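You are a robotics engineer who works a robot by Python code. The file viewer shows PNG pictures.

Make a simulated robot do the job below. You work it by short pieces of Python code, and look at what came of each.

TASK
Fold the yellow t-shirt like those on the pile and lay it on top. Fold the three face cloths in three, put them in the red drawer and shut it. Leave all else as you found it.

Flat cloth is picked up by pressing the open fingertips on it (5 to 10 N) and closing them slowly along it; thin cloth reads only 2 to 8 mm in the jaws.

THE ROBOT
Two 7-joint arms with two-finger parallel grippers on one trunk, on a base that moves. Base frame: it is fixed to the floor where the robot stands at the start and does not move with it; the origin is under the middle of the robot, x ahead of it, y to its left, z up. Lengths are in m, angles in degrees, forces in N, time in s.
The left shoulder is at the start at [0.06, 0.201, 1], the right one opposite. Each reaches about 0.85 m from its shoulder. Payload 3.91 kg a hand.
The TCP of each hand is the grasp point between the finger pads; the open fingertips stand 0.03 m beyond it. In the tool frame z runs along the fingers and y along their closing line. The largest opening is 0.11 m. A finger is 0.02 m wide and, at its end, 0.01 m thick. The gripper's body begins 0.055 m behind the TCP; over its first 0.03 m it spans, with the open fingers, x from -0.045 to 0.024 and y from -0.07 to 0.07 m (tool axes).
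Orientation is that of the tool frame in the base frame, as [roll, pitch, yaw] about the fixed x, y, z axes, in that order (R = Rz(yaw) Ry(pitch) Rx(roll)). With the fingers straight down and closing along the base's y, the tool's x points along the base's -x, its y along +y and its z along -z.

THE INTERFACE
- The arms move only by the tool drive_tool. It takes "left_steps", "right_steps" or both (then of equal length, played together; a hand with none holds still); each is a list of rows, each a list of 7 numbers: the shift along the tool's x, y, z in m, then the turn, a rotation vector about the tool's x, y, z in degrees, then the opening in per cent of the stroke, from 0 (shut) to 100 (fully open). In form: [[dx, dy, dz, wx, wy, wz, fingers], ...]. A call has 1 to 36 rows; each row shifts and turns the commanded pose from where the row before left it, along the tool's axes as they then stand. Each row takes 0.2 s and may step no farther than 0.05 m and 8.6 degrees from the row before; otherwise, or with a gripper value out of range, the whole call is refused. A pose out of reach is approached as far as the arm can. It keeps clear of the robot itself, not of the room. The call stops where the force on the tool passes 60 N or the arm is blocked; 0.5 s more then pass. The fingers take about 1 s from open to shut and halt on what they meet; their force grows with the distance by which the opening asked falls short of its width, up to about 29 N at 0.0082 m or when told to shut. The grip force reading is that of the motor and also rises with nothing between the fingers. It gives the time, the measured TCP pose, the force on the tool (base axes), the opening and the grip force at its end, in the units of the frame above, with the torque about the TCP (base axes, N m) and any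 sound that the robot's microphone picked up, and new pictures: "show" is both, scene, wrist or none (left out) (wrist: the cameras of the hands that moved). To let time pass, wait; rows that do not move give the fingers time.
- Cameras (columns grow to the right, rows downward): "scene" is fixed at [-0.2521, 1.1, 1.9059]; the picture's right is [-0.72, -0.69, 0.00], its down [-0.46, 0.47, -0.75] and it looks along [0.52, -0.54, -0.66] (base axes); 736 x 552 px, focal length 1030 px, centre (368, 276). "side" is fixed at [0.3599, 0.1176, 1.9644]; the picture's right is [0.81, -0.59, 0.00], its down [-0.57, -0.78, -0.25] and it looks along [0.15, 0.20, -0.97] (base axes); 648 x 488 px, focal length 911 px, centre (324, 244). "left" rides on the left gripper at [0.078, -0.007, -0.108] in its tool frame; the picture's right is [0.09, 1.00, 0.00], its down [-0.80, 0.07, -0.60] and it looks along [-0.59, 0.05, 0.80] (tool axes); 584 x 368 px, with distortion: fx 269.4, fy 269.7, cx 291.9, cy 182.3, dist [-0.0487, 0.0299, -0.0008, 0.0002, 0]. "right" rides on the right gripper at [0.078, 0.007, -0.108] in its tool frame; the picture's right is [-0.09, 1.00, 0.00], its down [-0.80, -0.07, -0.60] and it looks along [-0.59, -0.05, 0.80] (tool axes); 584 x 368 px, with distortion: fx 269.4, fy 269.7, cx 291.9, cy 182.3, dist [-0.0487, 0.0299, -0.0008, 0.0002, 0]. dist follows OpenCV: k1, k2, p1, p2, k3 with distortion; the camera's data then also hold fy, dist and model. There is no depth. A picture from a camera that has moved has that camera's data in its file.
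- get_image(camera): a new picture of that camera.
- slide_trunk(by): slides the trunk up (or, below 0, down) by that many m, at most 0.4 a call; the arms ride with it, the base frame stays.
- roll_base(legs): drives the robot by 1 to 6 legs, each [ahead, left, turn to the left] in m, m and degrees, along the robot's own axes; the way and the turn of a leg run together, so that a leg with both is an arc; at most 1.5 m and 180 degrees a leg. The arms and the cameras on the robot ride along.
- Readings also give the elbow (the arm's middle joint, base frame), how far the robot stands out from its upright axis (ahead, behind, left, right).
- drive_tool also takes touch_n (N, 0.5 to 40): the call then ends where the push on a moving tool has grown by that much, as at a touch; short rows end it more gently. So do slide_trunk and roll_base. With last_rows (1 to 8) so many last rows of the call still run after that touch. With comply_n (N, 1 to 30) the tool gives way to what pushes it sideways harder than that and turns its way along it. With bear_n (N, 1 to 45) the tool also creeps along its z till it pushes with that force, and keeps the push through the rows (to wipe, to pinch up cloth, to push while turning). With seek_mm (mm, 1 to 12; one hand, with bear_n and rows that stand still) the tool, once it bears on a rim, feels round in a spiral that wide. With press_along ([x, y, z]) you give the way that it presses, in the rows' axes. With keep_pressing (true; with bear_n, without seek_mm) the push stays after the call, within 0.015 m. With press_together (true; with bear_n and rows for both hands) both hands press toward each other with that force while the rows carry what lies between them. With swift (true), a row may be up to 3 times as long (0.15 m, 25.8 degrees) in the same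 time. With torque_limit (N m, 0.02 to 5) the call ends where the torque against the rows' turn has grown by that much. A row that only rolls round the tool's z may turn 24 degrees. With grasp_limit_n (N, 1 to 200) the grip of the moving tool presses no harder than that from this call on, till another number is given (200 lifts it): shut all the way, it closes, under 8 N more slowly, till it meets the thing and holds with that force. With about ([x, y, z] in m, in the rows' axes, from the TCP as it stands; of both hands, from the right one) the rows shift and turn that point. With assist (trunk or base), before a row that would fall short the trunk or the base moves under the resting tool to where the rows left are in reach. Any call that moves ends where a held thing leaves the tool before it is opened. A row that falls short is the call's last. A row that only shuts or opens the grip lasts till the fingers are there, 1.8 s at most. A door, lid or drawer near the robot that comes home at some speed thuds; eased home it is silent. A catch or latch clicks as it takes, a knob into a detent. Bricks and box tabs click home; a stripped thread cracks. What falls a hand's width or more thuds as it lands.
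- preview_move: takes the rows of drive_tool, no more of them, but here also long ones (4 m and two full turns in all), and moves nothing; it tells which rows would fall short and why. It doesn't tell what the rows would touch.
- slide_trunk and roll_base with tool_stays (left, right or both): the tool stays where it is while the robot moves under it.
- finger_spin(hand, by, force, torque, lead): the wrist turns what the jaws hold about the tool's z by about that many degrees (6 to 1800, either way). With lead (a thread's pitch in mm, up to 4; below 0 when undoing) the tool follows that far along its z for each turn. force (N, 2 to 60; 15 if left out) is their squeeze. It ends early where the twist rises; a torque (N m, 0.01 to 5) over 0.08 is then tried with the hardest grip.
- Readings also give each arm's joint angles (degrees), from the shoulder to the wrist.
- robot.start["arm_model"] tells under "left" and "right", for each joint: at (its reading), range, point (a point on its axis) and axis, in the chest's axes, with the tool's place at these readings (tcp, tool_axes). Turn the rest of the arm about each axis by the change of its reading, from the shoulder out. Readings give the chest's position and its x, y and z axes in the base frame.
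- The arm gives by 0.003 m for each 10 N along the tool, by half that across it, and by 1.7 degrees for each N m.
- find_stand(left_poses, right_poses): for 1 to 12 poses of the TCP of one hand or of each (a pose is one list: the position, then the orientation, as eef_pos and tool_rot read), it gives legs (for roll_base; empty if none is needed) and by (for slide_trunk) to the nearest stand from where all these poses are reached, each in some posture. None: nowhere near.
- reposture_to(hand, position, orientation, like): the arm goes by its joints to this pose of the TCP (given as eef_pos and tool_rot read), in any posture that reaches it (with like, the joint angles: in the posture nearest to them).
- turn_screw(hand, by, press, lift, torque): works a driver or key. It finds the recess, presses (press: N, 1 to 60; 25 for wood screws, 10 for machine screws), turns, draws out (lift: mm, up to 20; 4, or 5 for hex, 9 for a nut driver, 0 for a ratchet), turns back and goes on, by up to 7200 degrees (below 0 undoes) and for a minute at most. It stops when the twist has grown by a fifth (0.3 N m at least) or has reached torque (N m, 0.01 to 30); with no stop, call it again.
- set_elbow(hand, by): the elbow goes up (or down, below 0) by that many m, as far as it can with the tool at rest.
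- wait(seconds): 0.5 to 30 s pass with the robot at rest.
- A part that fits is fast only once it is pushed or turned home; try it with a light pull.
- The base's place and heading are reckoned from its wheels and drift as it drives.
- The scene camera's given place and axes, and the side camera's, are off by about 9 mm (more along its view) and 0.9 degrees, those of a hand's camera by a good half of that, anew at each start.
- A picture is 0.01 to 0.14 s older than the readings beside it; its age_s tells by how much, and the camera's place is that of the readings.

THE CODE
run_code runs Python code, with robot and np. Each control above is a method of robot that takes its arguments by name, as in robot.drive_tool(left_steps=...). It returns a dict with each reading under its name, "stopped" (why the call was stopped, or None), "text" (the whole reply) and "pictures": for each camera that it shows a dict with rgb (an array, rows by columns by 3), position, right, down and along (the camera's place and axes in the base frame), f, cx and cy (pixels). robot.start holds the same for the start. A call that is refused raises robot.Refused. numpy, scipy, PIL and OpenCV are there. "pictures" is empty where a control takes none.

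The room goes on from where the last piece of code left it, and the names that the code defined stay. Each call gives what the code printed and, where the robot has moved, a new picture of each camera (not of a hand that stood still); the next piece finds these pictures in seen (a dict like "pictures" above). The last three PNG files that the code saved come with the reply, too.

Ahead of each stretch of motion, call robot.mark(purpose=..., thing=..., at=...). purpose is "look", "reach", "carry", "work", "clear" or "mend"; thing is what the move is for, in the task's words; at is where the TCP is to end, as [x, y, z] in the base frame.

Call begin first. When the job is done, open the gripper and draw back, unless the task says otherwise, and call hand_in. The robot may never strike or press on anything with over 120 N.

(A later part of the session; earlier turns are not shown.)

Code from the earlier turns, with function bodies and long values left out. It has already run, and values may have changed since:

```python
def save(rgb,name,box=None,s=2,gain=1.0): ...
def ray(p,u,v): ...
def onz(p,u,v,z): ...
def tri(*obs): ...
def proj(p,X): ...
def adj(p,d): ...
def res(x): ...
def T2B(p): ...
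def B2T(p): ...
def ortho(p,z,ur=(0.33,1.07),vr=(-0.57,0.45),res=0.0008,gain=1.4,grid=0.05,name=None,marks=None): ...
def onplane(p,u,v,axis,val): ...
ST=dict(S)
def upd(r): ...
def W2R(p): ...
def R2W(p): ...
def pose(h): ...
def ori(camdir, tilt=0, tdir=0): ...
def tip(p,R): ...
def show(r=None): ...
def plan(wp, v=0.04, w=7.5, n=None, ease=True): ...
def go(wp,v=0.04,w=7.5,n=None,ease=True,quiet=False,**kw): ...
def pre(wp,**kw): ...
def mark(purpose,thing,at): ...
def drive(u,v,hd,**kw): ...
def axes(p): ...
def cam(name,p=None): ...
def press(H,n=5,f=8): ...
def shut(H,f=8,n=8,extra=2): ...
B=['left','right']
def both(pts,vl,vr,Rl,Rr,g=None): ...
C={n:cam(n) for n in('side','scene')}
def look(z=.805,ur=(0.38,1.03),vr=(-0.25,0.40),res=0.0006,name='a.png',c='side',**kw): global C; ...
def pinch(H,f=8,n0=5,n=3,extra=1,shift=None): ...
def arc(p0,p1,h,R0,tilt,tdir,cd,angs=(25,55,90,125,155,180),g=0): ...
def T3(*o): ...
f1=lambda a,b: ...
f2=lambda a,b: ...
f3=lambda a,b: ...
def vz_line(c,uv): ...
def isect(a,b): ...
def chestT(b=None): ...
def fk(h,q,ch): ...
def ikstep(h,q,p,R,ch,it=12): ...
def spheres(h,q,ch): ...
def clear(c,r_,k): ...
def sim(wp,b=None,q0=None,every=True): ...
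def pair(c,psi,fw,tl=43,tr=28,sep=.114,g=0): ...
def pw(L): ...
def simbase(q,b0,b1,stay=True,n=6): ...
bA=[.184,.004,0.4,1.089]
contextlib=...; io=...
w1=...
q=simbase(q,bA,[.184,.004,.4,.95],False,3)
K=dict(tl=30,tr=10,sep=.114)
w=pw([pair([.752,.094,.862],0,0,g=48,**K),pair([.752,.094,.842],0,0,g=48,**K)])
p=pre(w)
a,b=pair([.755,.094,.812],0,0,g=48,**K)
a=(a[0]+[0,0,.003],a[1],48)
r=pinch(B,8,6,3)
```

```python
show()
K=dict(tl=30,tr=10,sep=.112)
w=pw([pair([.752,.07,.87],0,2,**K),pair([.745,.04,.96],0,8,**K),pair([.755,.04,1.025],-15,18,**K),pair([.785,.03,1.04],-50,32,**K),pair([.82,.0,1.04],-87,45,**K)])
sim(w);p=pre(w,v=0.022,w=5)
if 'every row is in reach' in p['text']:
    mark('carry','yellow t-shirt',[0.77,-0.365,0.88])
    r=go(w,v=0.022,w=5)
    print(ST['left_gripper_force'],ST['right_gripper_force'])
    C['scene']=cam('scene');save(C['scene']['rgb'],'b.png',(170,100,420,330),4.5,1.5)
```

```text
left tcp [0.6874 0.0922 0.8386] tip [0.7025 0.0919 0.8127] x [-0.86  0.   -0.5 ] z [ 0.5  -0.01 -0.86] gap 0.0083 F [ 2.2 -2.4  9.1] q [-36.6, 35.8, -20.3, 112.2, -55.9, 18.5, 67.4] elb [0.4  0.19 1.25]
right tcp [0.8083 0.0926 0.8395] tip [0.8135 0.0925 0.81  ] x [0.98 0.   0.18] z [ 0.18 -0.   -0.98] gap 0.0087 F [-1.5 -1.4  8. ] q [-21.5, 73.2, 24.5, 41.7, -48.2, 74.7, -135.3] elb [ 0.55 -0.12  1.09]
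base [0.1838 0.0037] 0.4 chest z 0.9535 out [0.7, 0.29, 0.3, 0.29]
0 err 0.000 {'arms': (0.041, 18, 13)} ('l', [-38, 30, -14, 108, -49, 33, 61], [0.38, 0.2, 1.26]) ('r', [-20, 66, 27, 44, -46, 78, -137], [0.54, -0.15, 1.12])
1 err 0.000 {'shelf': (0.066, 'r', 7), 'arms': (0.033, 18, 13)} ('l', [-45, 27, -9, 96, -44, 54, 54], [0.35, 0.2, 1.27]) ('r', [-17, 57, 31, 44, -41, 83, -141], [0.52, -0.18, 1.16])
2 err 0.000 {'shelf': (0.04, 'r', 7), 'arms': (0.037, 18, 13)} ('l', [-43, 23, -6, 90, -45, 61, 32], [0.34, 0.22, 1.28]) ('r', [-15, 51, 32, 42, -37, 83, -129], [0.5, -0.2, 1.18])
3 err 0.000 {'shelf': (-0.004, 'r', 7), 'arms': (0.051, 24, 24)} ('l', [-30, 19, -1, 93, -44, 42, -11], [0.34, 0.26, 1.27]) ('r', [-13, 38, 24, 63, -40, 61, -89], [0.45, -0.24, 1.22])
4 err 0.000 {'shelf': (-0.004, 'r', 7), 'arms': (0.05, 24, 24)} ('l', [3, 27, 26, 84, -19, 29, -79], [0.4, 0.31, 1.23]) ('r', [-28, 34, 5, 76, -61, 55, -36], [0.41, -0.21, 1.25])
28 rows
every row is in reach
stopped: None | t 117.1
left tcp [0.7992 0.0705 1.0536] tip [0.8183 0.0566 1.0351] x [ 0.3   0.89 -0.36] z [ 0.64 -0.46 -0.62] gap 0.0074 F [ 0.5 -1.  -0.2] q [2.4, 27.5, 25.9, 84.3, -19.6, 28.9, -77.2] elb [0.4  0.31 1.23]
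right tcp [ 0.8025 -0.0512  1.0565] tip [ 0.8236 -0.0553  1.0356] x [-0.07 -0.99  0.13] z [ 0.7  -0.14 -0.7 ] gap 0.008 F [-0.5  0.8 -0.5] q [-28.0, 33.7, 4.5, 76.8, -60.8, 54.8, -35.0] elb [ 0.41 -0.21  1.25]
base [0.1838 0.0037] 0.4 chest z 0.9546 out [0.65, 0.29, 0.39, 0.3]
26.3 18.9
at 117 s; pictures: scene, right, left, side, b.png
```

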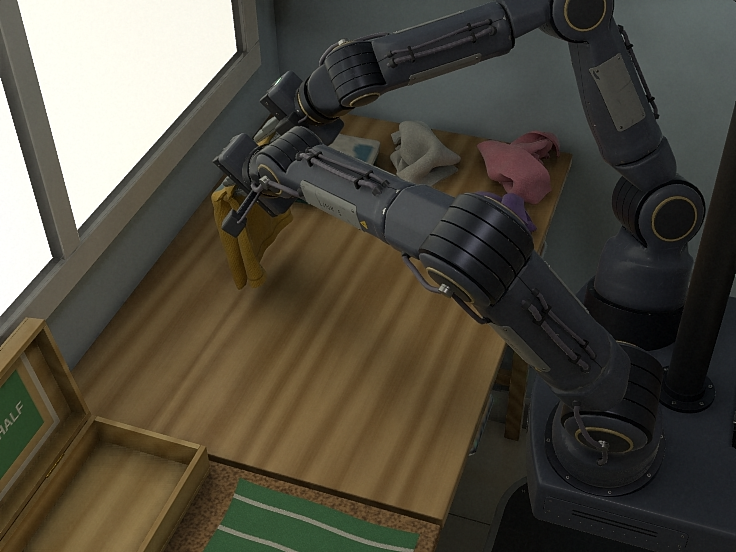

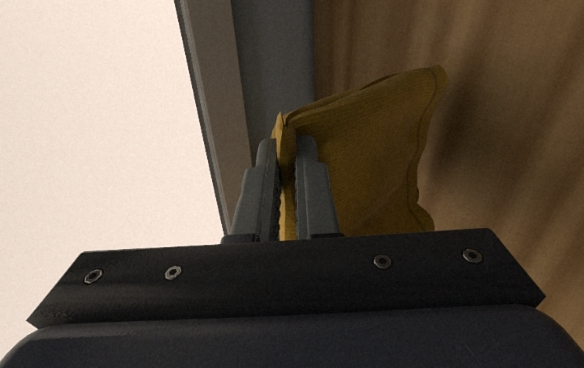

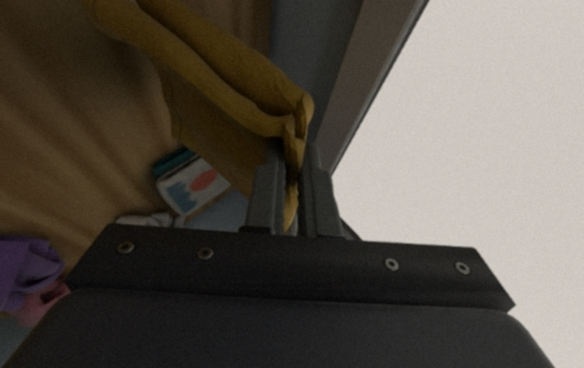

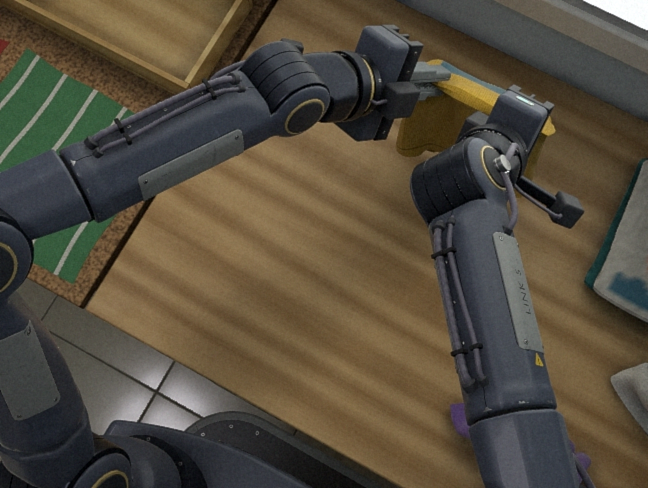

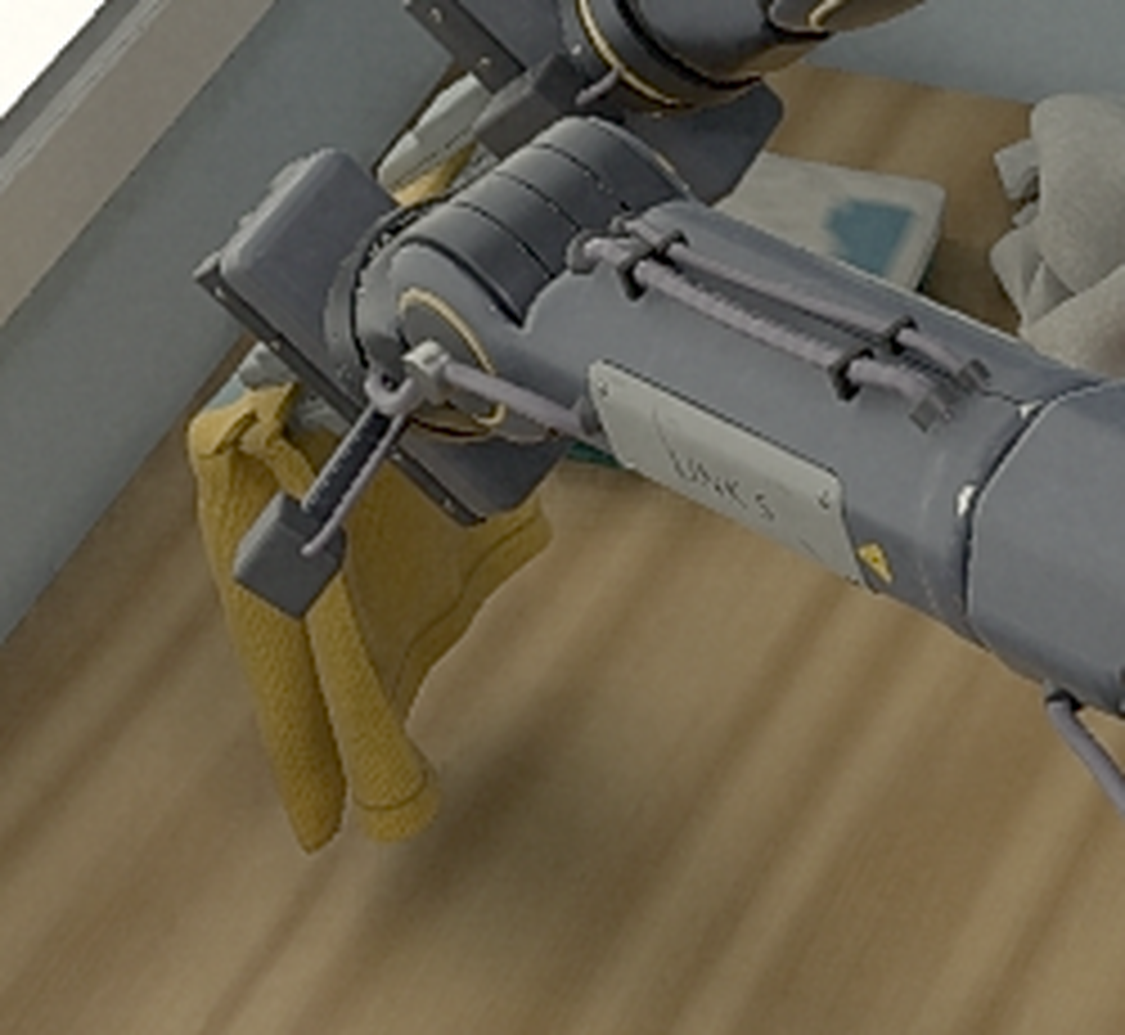

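```python
scv=C['scene'];rv=cam('right');lv=cam('left');sdv=cam('side')
print('shoulder L',onplane(scv,170+313/4.5,100+852/4.5,1,0.082),'hem L',onplane(scv,170+390/4.5,100+840/4.5,1,0.085))
print('hem R',T3((scv,170+550/4.5,100+535/4.5),(rv,445,68)))
print('top L',T3((scv,170+192/4.5,100+430/4.5),(sdv,431,61)),'top R',T3((rv,281,112),(sdv,553,130)))
bB=[.184,.004,.4,.954];bC=[.184,.004,.4,.785];bD=[.20,-.10,0,.785]
q={h:np.array(ST[h+'_joint angles']) for h in B}
q=simbase(q,bB,bC,True,4)
q=sim(pw([pair([.87,-.08,1.035],-88,65,**K),pair([.90,-.16,1.03],-88,74,**K)]),bC,q)
q=simbase(q,bC,bD,False,2)
q=sim(pw([pair([.945,-.303,1.025],-88,74,**K),pair([.865,-.307,.935],-88,56,**K),pair([.78,-.311,.855],-88,32,**K)]),bD,q)
```

```text
shoulder L [0.8164 0.082  0.8633] hem L [0.7851 0.085  0.8802]
hem R (array([ 0.7983, -0.0842,  0.8795]), [0.0002, 0.0002])
top L (array([0.8407, 0.0771, 1.0297]), [0.0022, 0.0022]) top R (array([ 0.8232, -0.0781,  1.0415]), [0.0009, 0.0009])
[0.184 0.004 0.4   0.912] shelf 0.025 [  1.  26.  27.  79. -19.  36. -77.] [-29.  33.   6.  70. -58.  60. -41.]
[0.184 0.004 0.4   0.869] shelf 0.033 [ -2.  26.  27.  72. -19.  43. -76.] [-30.  33.   7.  63. -56.  66. -47.]
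[0.184 0.004 0.4   0.827] shelf 0.061 [ -4.  26.  27.  63. -20.  51. -76.] [-31.  35.   8.  53. -54.  72. -52.]
[0.184 0.004 0.4   0.785] shelf 0.106 [ -8.  28.  27.  53. -21.  59. -76.] [-33.  38.   9.  41. -54.  79. -59.]
0 err 0.000 {'shelf': (0.062, 'r', 7), 'arms': (0.056, 24, 24)} ('l', [-15, 33, 22, 60, -33, 31, -72], [0.42, 0.25, 1.07]) ('r', [-25, 27, 3, 64, -65, 48, -43], [0.39, -0.24, 1.09])
1 err 0.000 {'shelf': (0.057, 'r', 7), 'arms': (0.056, 24, 24)} ('l', [-27, 43, 11, 54, -44, 21, -62], [0.45, 0.19, 1.05]) ('r', [-17, 24, -2, 70, -73, 29, -36], [0.38, -0.27, 1.09])
[ 0.192 -0.048  0.2    0.785] shelf 0.045 [-27.  43.  11.  54. -44.  21. -62.] [-17.  24.  -2.  70. -73.  29. -36.]
[ 0.2   -0.1    0.     0.785] shelf 0.036 [-27.  43.  11.  54. -44.  21. -62.] [-17.  24.  -2.  70. -73.  29. -36.]
0 err 0.000 {'shelf': (0.037, 'r', 17), 'wall': (0.056, 'r', 7), 'win': (0.048, 'r', 27), 'table': (0.049, 'l', 1), 'arms': (0.056, 24, 24)} ('l', [-29, 53, 14, 39, -43, 26, -65], [0.5, 0.04, 1.02]) ('r', [-10, 28, 1, 63, -65, 26, -46], [0.42, -0.38, 1.07])
1 err 0.000 {'shelf': (0.045, 'r', 17), 'wall': (0.037, 'r', 7), 'win': (0.057, 'r', 27), 'table': (0.053, 'l', 1), 'arms': (0.056, 24, 24)} ('l', [-31, 43, 10, 62, -40, 29, -51], [0.46, 0.07, 1.06]) ('r', [-6, 19, 5, 80, -56, 36, -54], [0.37, -0.4, 1.09])
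2 err 0.000 {'shelf': (0.05, 'r', 8), 'wall': (0.029, 'r', 7), 'table': (0.069, 'l', 0), 'arms': (0.056, 24, 24)} ('l', [-28, 41, 16, 71, -28, 41, -48], [0.46, 0.09, 1.06]) ('r', [-3, 17, 8, 85, -43, 55, -67], [0.36, -0.41, 1.09])
at 121 s; pictures: none, as the robot has not moved
```

```python
def safe(w,lim=0.012,b=None):
    buf=io.StringIO()
    with contextlib.redirect_stdout(buf): sim(w,b)
    t=buf.getvalue();import re
    ds=[float(a) for a in re.findall(r"'(?:shelf|wall|win|arms)': \((-?[\d.]+)",t)]
    errs=[float(a) for a in re.findall(r"err ([\d.]+)",t)]
    ok=(not ds or min(ds)>=lim) and max(errs)<.004
    if not ok: print(t)
    else: print('model clearance',min(ds) if ds else '>0.07')
    return ok
def sgo(w,lim=0.012,**kw):
    rows=plan(w,kw.get('v',.04),kw.get('w',7.5));t=robot.preview_move(**{k:a[:36] for k,a in rows.items()})['text']
    if safe(w,lim) and 'every row is in reach' in t: return go(w,**kw)
    print(t);raise RuntimeError('not run')
r=upd(robot.slide_trunk(by=-0.168,tool_stays='both'));show(r)
if not r['stopped']:
    r=sgo(pw([pair([.87,-.08,1.04],-88,64,**K),pair([.90,-.15,1.04],-88,74,**K)]),v=0.022,w=5)
```

```text
stopped: None | t 123.9
left tcp [0.7996 0.0698 1.0538] tip [0.8188 0.056  1.0353] x [ 0.3   0.89 -0.36] z [ 0.64 -0.46 -0.62] gap 0.0074 F [ 0.9 -1.2 -0.2] q [-8.2, 28.2, 26.8, 53.8, -20.6, 58.7, -75.7] elb [0.4  0.29 1.08]
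right tcp [ 0.8026 -0.0507  1.057 ] tip [ 0.8237 -0.0548  1.036 ] x [-0.07 -0.99  0.13] z [ 0.7  -0.14 -0.7 ] gap 0.008 F [-0.4  0.4 -0.5] q [-32.6, 37.6, 9.3, 41.5, -53.9, 79.1, -58.4] elb [ 0.42 -0.18  1.08]
base [0.1838 0.0037] 0.4 chest z 0.7887 out [0.65, 0.29, 0.36, 0.3]
Traceback (most recent call last):
  File "code40", line 18, in <module>
    r=sgo(pw([pair([.87,-.08,1.04],-88,64,**K),pair([.90,-.15,1.04],-88,74,**K)]),v=0.022,w=5)
TypeError: sgo() got multiple values for argument 'w'
at 124 s; pictures: scene, side
```

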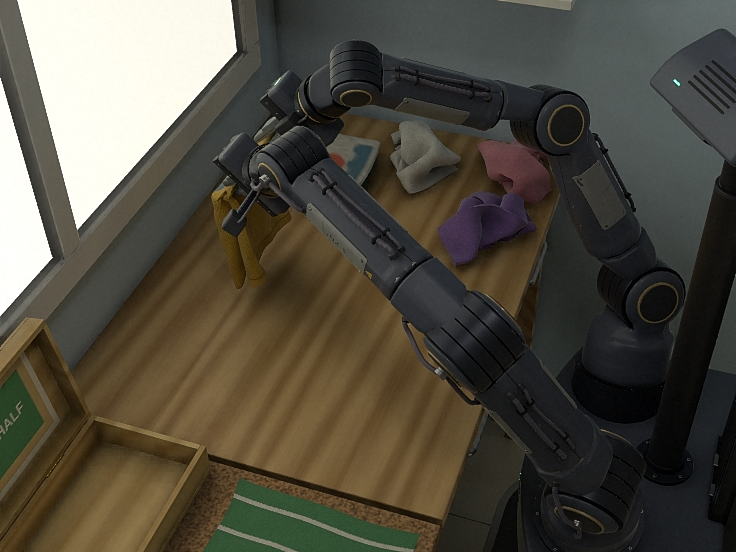

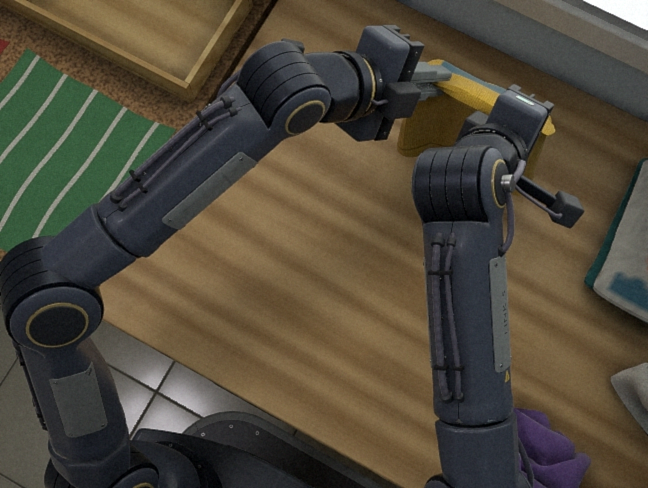

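```python
def sgo(wp,lim=0.012,**kw):
    rows=plan(wp,kw.get('v',.04),kw.get('w',7.5));t=robot.preview_move(**{k:a[:36] for k,a in rows.items()})['text']
    if safe(wp,lim) and 'every row is in reach' in t: return go(wp,**kw)
    print(t);raise RuntimeError('not run')
r=sgo(pw([pair([.87,-.08,1.04],-88,64,**K),pair([.90,-.15,1.04],-88,74,**K)]),v=0.022,w=5)
if not r['stopped']:
    r=drive(0.198,-0.095,0)
    print(ST['left_gripper_force'],ST['right_gripper_force'],clear(*spheres('right',ST['right_joint angles'],chestT()),'shelf'))
```

```text
model clearance 0.054
stopped: None | t 127.3
left tcp [ 0.8713 -0.0801  1.0454] tip [ 0.8968 -0.0942  1.0381] x [ 0.45  0.88 -0.13] z [ 0.85 -0.47 -0.24] gap 0.0073 F [ 0.7 -1.6  0.5] q [-26.5, 41.7, 12.4, 54.3, -42.5, 21.7, -63.8] elb [0.44 0.2  1.06]
right tcp [ 0.8733 -0.2032  1.0463] tip [ 0.9018 -0.2074  1.0381] x [-0.13 -0.99  0.04] z [ 0.95 -0.14 -0.27] gap 0.0078 F [-0.6  1.1 -0.3] q [-17.7, 24.0, -1.9, 69.7, -72.0, 30.4, -35.8] elb [ 0.38 -0.26  1.09]
base [0.1838 0.0037] 0.4 chest z 0.7887 out [0.72, 0.29, 0.3, 0.34]
stopped: None | t 128.9
left tcp [ 0.8848 -0.1816  1.0455] tip [ 0.9102 -0.1959  1.0382] x [ 0.46  0.88 -0.13] z [ 0.85 -0.48 -0.24] gap 0.0073 F [ 0.9 -1.6  0.5] q [-26.4, 41.8, 12.5, 54.2, -42.5, 21.8, -63.9] elb [0.46 0.1  1.06]
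right tcp [ 0.8857 -0.305   1.0462] tip [ 0.9142 -0.3093  1.038 ] x [-0.14 -0.99  0.04] z [ 0.95 -0.14 -0.27] gap 0.0078 F [-0.5  1.  -0.2] q [-17.7, 24.0, -1.9, 69.7, -72.0, 30.5, -35.8] elb [ 0.39 -0.36  1.09]
base [ 0.1963 -0.0937] 0.2 chest z 0.7887 out [0.72, 0.29, 0.29, 0.34]
26.1 18.5 (np.float64(0.030495113182114425), 17)
at 129 s; pictures: scene, right, left, side
```

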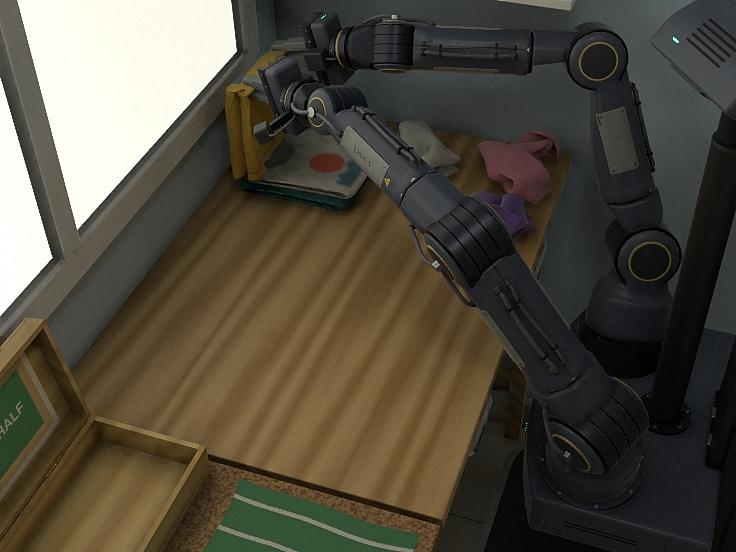

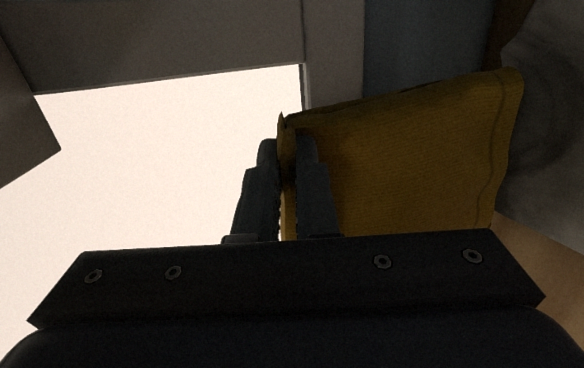

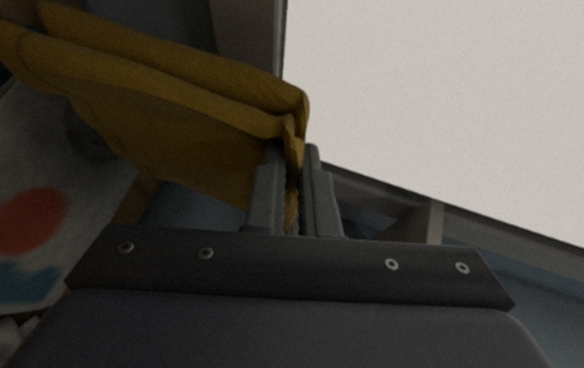

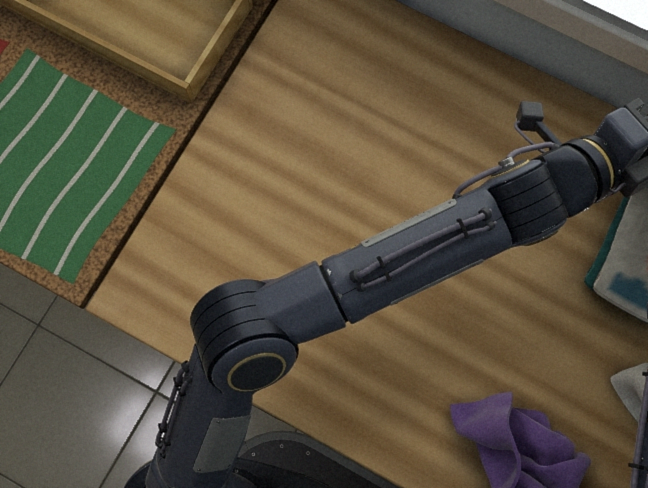

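```python
scv=cam('scene');lv=cam('left');rv=cam('right')
print('sun L',B2T(onz(lv,28,222,.838)),'sun scene',B2T(onz(scv,326,162,.838)),T3((lv,28,222),(scv,326,162)))
print('window corner',T3((rv,301,64),(scv,237,52)))
print('shoulder L',onplane(scv,237,180,1,-0.171),'hem L',onplane(scv,255,181,1,-.168),T3((scv,237,180),(lv,37,8)))
print('top L',T3((scv,228,88),(lv,305,93)))
save(scv['rgb'],'a.png',(200,40,400,220),6,1.6)
```

```text
sun L [ 0.8222 -0.2932  0.838 ] sun scene [ 0.8278 -0.3047  0.838 ] (array([ 0.8216, -0.2863,  0.8483]), [0.003, 0.003])
window corner (array([ 1.0052, -0.347 ,  1.0033]), [0.0026, 0.0026])
shoulder L [ 0.9386 -0.171   0.8648] hem L [ 0.9026 -0.168   0.873 ] (array([ 0.9378, -0.1718,  0.8638]), [0.0012, 0.0012])
top L (array([ 0.9446, -0.1845,  1.0354]), [0.0025, 0.0025])
at 133 s; pictures: a.png
```

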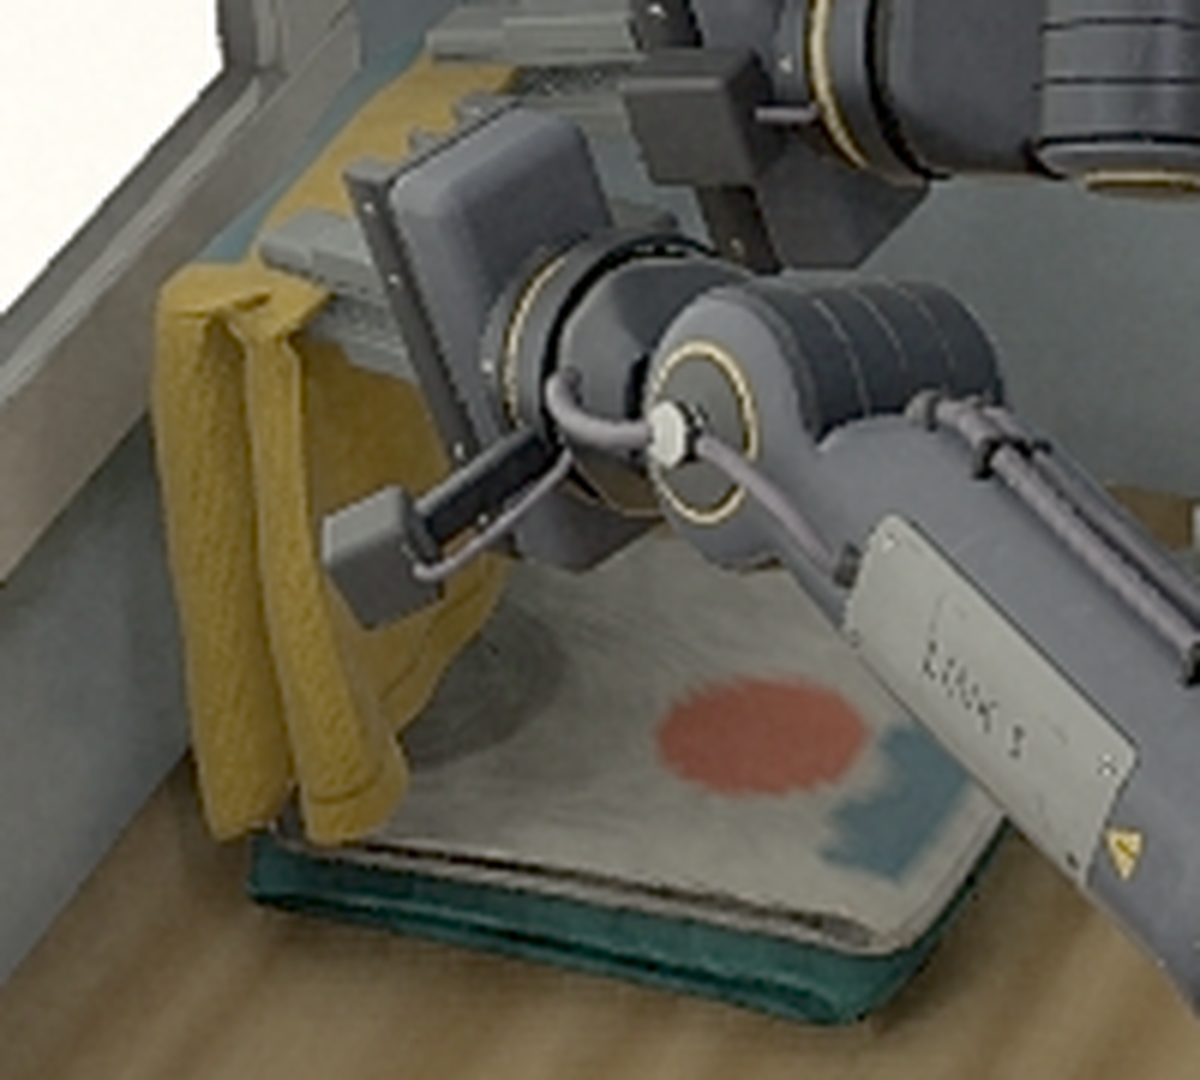

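```python
w=pw([pair([.932,-.298,1.042],-88,74,**K),pair([.908,-.302,1.008],-88,70,**K),pair([.85,-.304,.942],-88,60,**K),pair([.802,-.306,.89],-88,49,**K),pair([.775,-.307,.868],-88,40,**K)])
r=sgo(w,v=0.016,w=5)
C['scene']=cam('scene');save(C['scene']['rgb'],'a.png',(220,80,420,230),6,1.6)
ortho(C['scene'],.865,(0.65,1.05),(-.50,-.10),0.0004,name='b.png')
```

```text
model clearance 0.026
stopped: None | t 137.7
left tcp [ 0.7555 -0.2371  0.8882] tip [ 0.7727 -0.2515  0.8683] x [ 0.29  0.88 -0.38] z [ 0.57 -0.48 -0.66] gap 0.0073 F [ 1.5 -1.3  0.4] q [-33.2, 38.0, 10.2, 77.0, -33.0, 32.5, -44.0] elb [0.43 0.09 1.08]
right tcp [ 0.7575 -0.3582  0.8908] tip [ 0.7767 -0.3627  0.8682] x [-0.07 -0.99  0.13] z [ 0.64 -0.15 -0.75] gap 0.0078 F [-0.5  0.2  0.1] q [-5.8, 11.8, 3.9, 92.6, -46.2, 45.0, -61.8] elb [ 0.33 -0.4   1.1 ]
base [ 0.1964 -0.0938] 0.2 chest z 0.7887 out [0.59, 0.29, 0.3, 0.38]
at 138 s; pictures: scene, right, left, side, a.png, b.png
```

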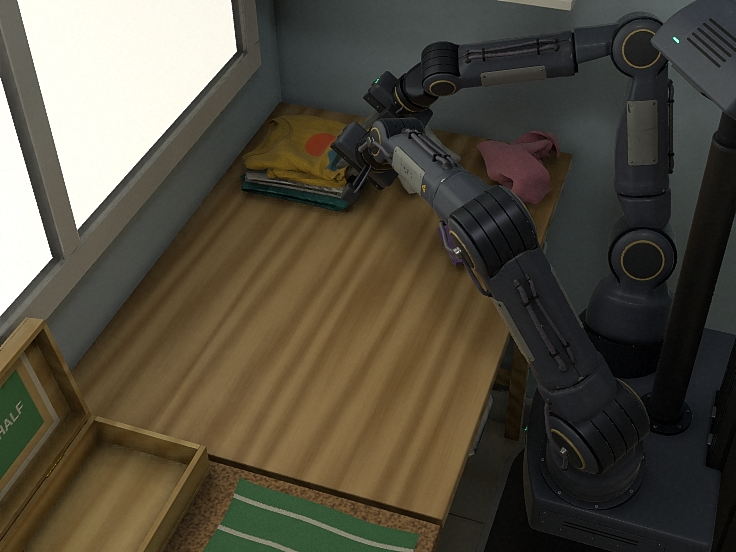

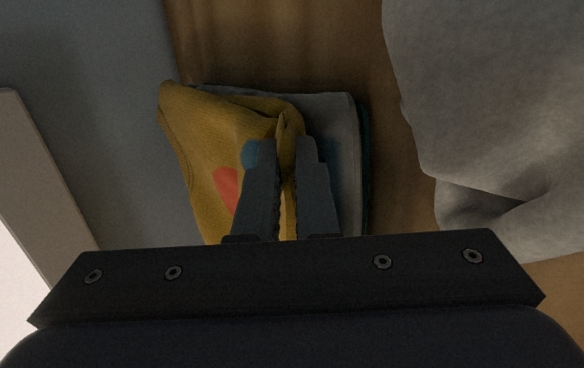

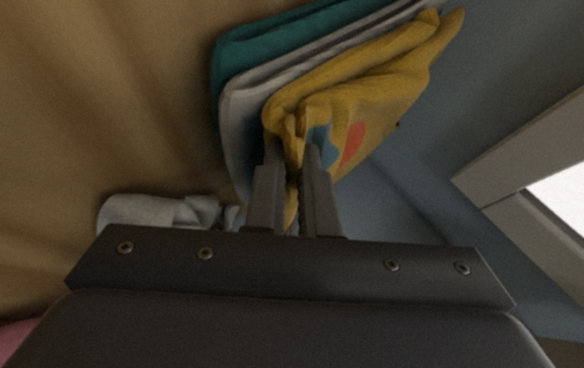

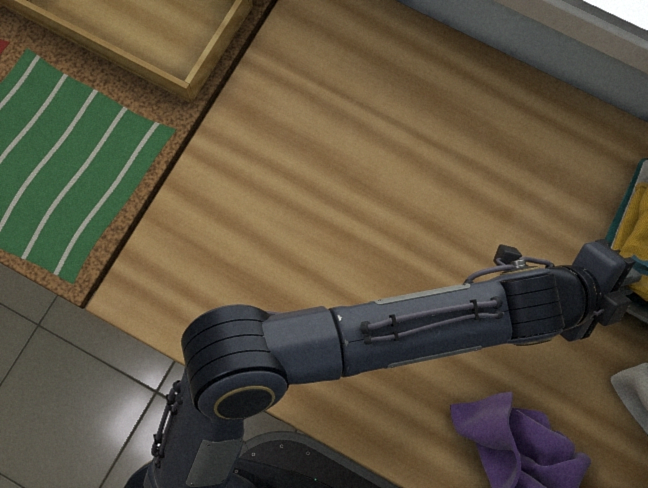

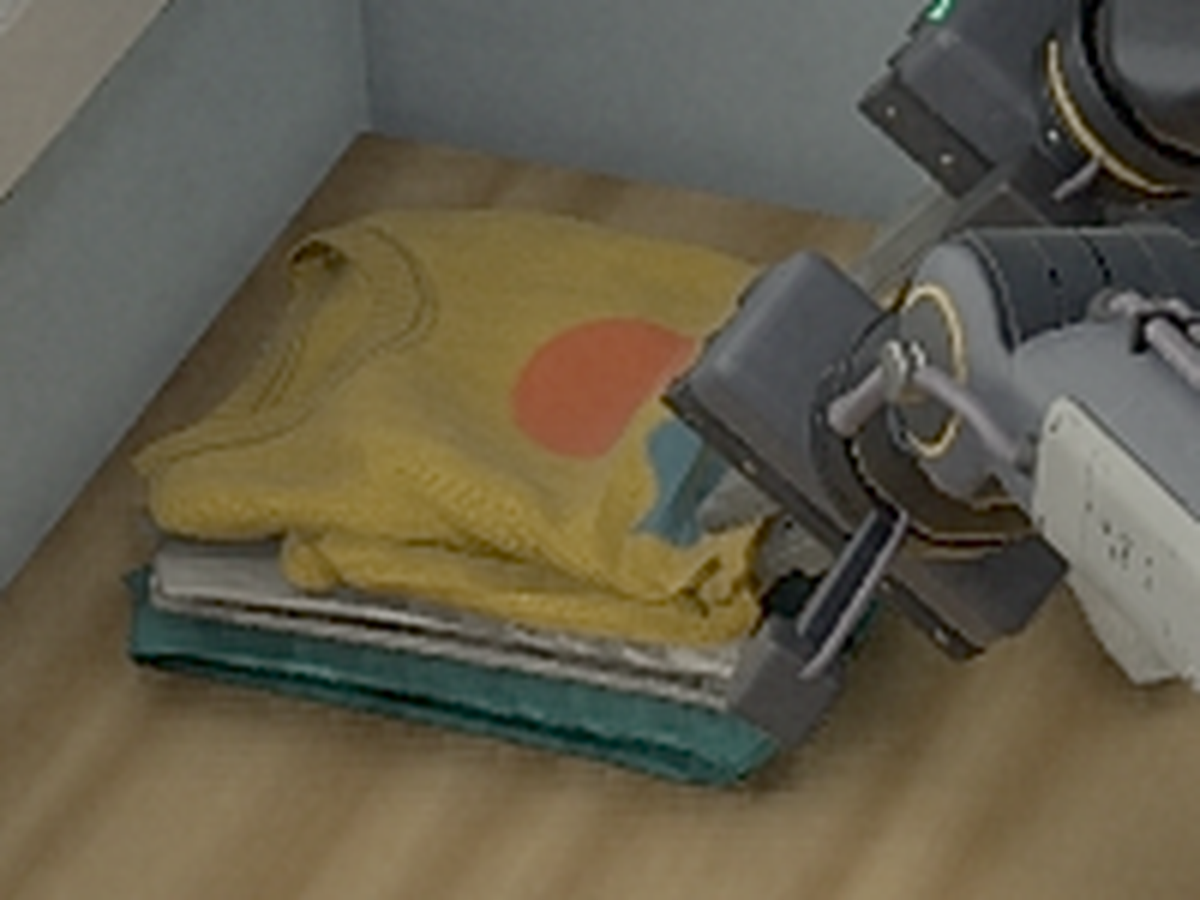

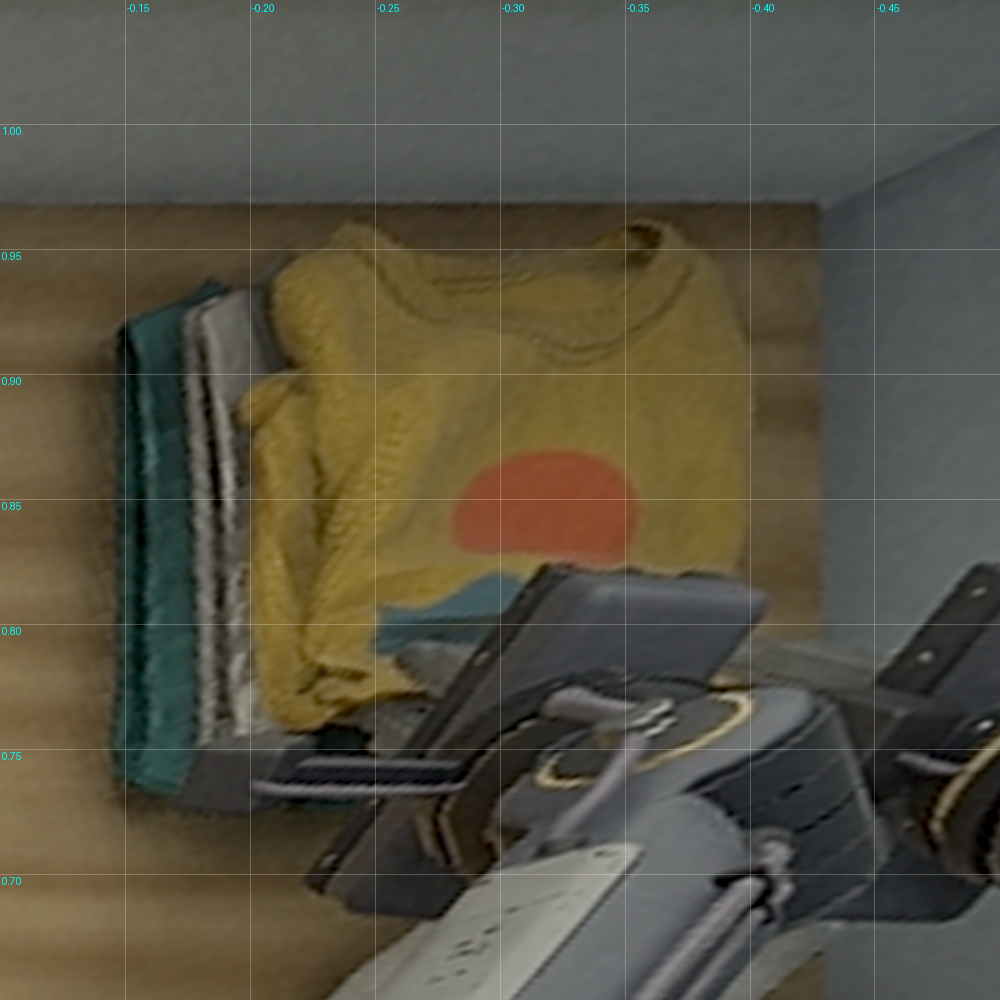

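```python
w=pw([pair([.754,-.307,.861],-88,42,**K)])
r=sgo(w,v=0.008,w=5)
C['scene']=cam('scene');save(C['scene']['rgb'],'a.png',(220,80,420,230),6,1.6)
save(cam('left')['rgb'],'b.png',(190,0,490,220),4.5,1.6)
save(cam('right')['rgb'],'c.png',(130,50,400,250),5,1.9)
```

```text
model clearance 0.031
stopped: None | t 143.2
left tcp [ 0.735  -0.2359  0.8809] tip [ 0.7527 -0.2503  0.8615] x [ 0.31  0.88 -0.37] z [ 0.59 -0.48 -0.65] gap 0.0073 F [ 2.2 -1.7  1.4] q [-36.4, 35.2, 6.8, 83.5, -36.2, 28.0, -39.1] elb [0.41 0.09 1.09]
right tcp [ 0.736  -0.3575  0.883 ] tip [ 0.7559 -0.3621  0.861 ] x [-0.08 -0.99  0.13] z [ 0.66 -0.15 -0.73] gap 0.0078 F [-0.1  0.9  0.4] q [-6.6, 8.1, 3.1, 99.5, -50.3, 41.3, -56.6] elb [ 0.31 -0.41  1.1 ]
base [ 0.1964 -0.0938] 0.2 chest z 0.7888 out [0.57, 0.29, 0.3, 0.38]
at 145 s; pictures: scene, right, left, side, a.png, b.png, c.png
```

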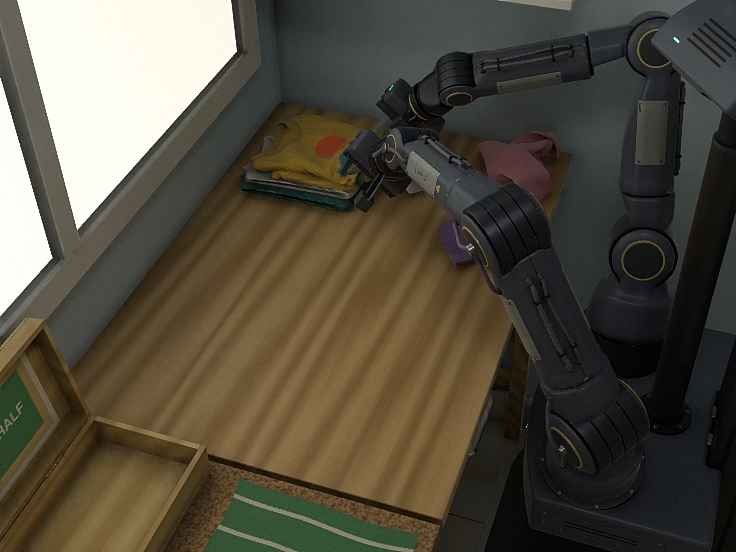

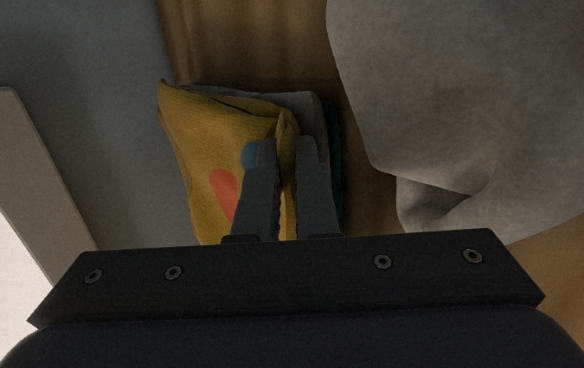

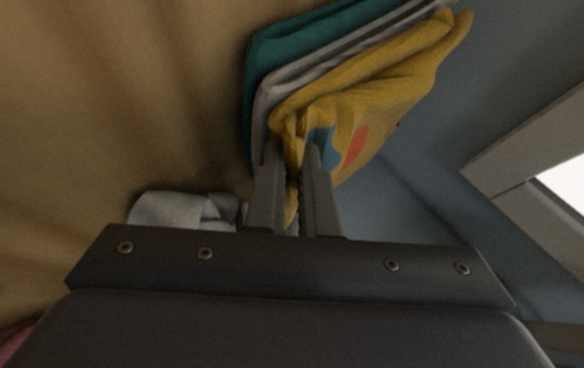

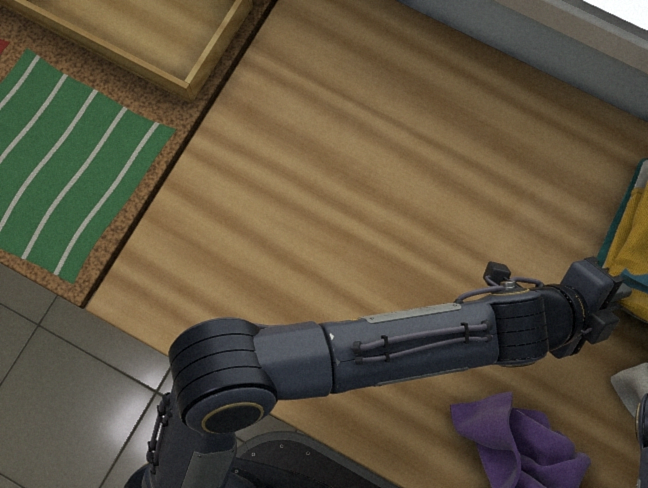

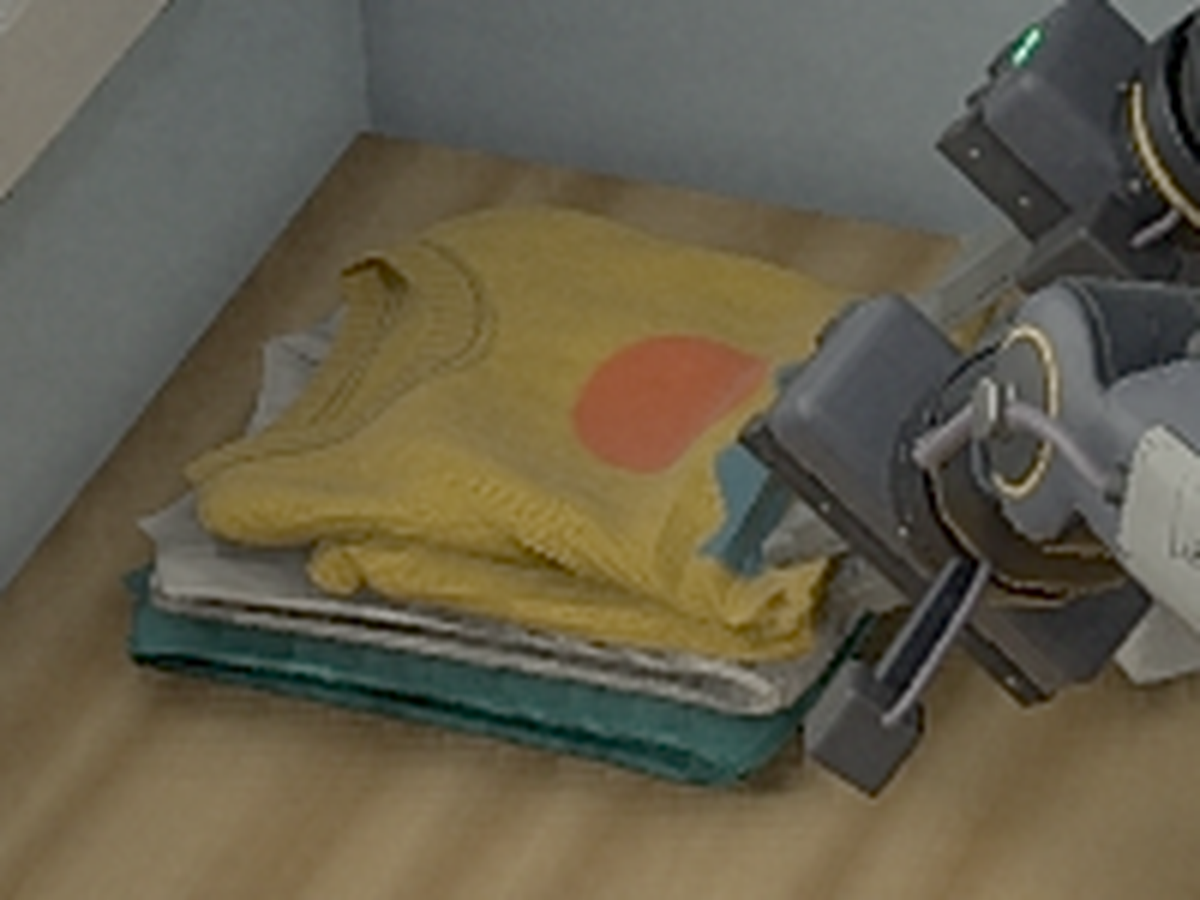

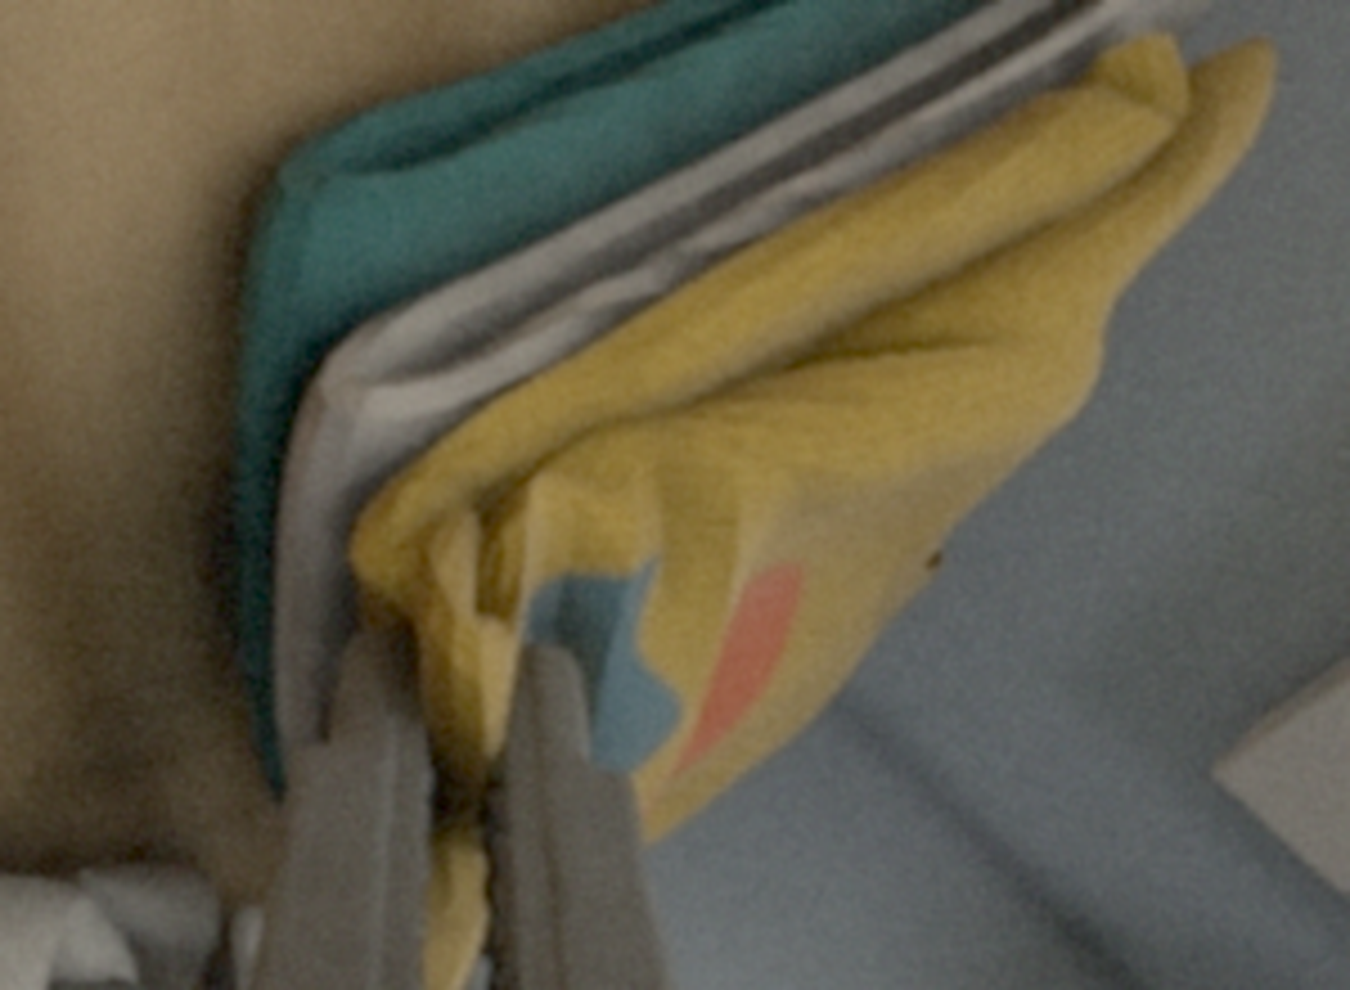

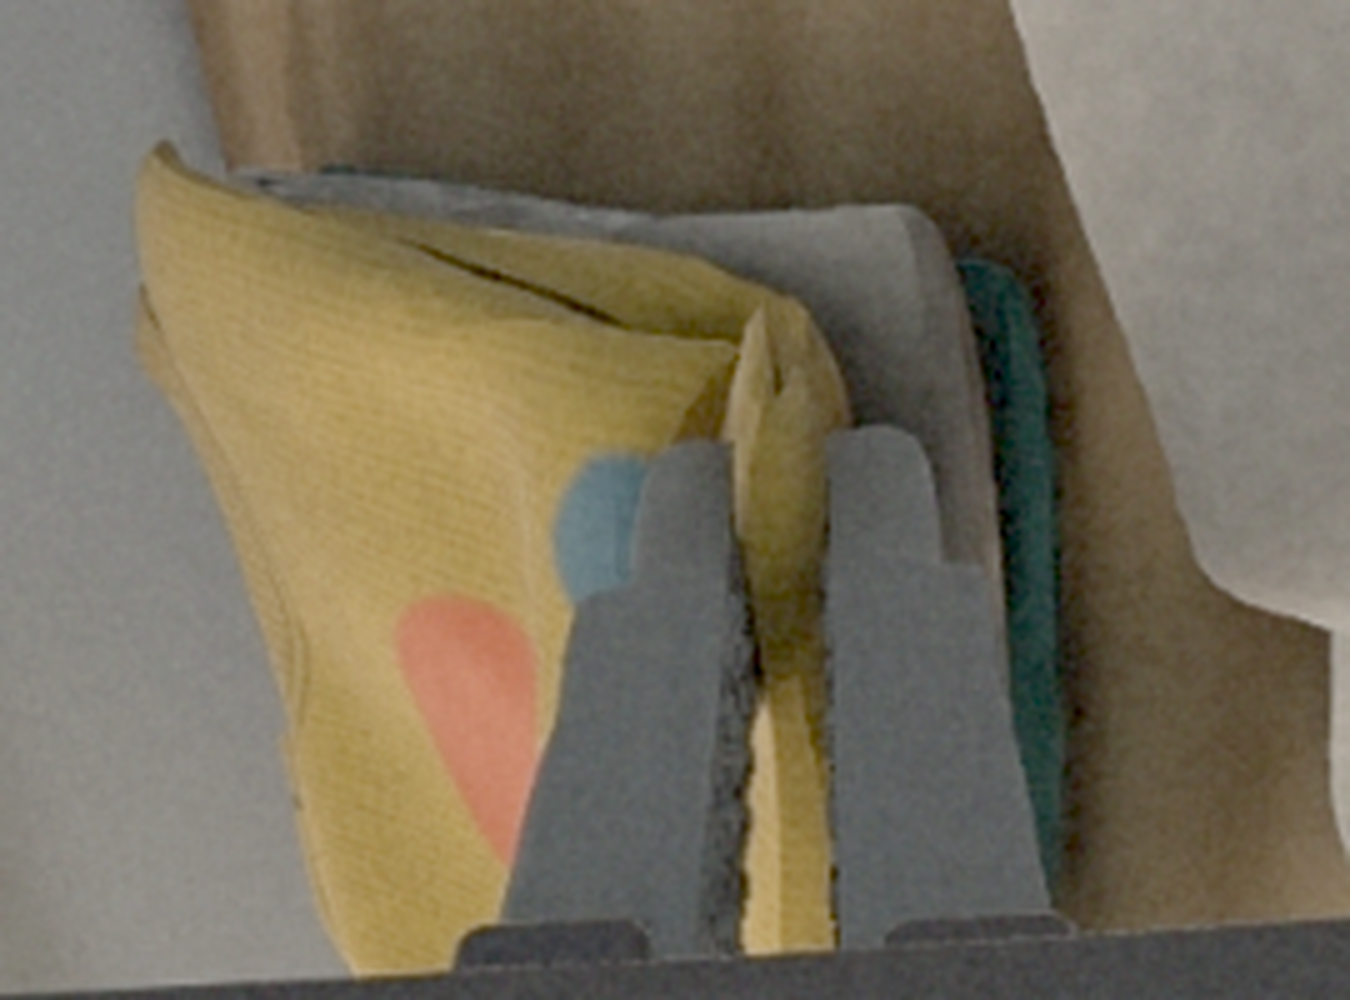

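```python
show()
scv=cam('scene');lv=cam('left');rv=cam('right')
fs=lambda a,b:(scv,220+a/6-.5,80+b/6-.5);fl=lambda a,b:(lv,190+a/4.5-.5,b/4.5-.5);fr=lambda a,b:(rv,130+a/5-.5,50+b/5-.5)
print('sun',T3(fs(665,400),fl(745,670),fr(475,720)))
print('collar R',T3(fs(370,265),fl(935,558),fr(145,315)))
print('hem end',T3(fs(318,575),fl(1160,40)))
print('shoulder L',T3(fs(205,520),fl(1265,45)))
print('white corner',T3(fs(770,700),fl(330,385)))
print('wave L',T3(fs(703,552),fl(655,560)))
print('shoulder R',T3(fs(500,208),fr(160,145)))
```

```text
left tcp [ 0.735  -0.2359  0.8809] tip [ 0.7527 -0.2503  0.8615] x [ 0.31  0.88 -0.37] z [ 0.59 -0.48 -0.65] gap 0.0073 F [ 2.2 -1.7  1.4] q [-36.4, 35.2, 6.8, 83.5, -36.2, 28.0, -39.1] elb [0.41 0.09 1.09]
right tcp [ 0.736  -0.3575  0.883 ] tip [ 0.7559 -0.3621  0.861 ] x [-0.08 -0.99  0.13] z [ 0.66 -0.15 -0.73] gap 0.0078 F [-0.1  0.9  0.4] q [-6.6, 8.1, 3.1, 99.5, -50.3, 41.3, -56.6] elb [ 0.31 -0.41  1.1 ]
base [ 0.1964 -0.0938] 0.2 chest z 0.7888 out [0.57, 0.29, 0.3, 0.38]
sun (array([ 0.825 , -0.3106,  0.8683]), [0.0042, 0.004, 0.001])
collar R (array([ 0.938 , -0.3635,  0.8601]), [0.001, 0.0016, 0.0008])
hem end (array([ 0.8932, -0.2155,  0.8519]), [0.0023, 0.0023])
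shoulder L (array([ 0.9346, -0.2278,  0.8543]), [0.0019, 0.0019])
white corner (array([ 0.7625, -0.2385,  0.8213]), [0.0023, 0.0023])
wave L (array([ 0.786 , -0.2479,  0.8636]), [0.0016, 0.0016])
shoulder R (array([ 0.9085, -0.3973,  0.8636]), [0.0028, 0.0028])
at 149 s; pictures: none, as the robot has not moved
```

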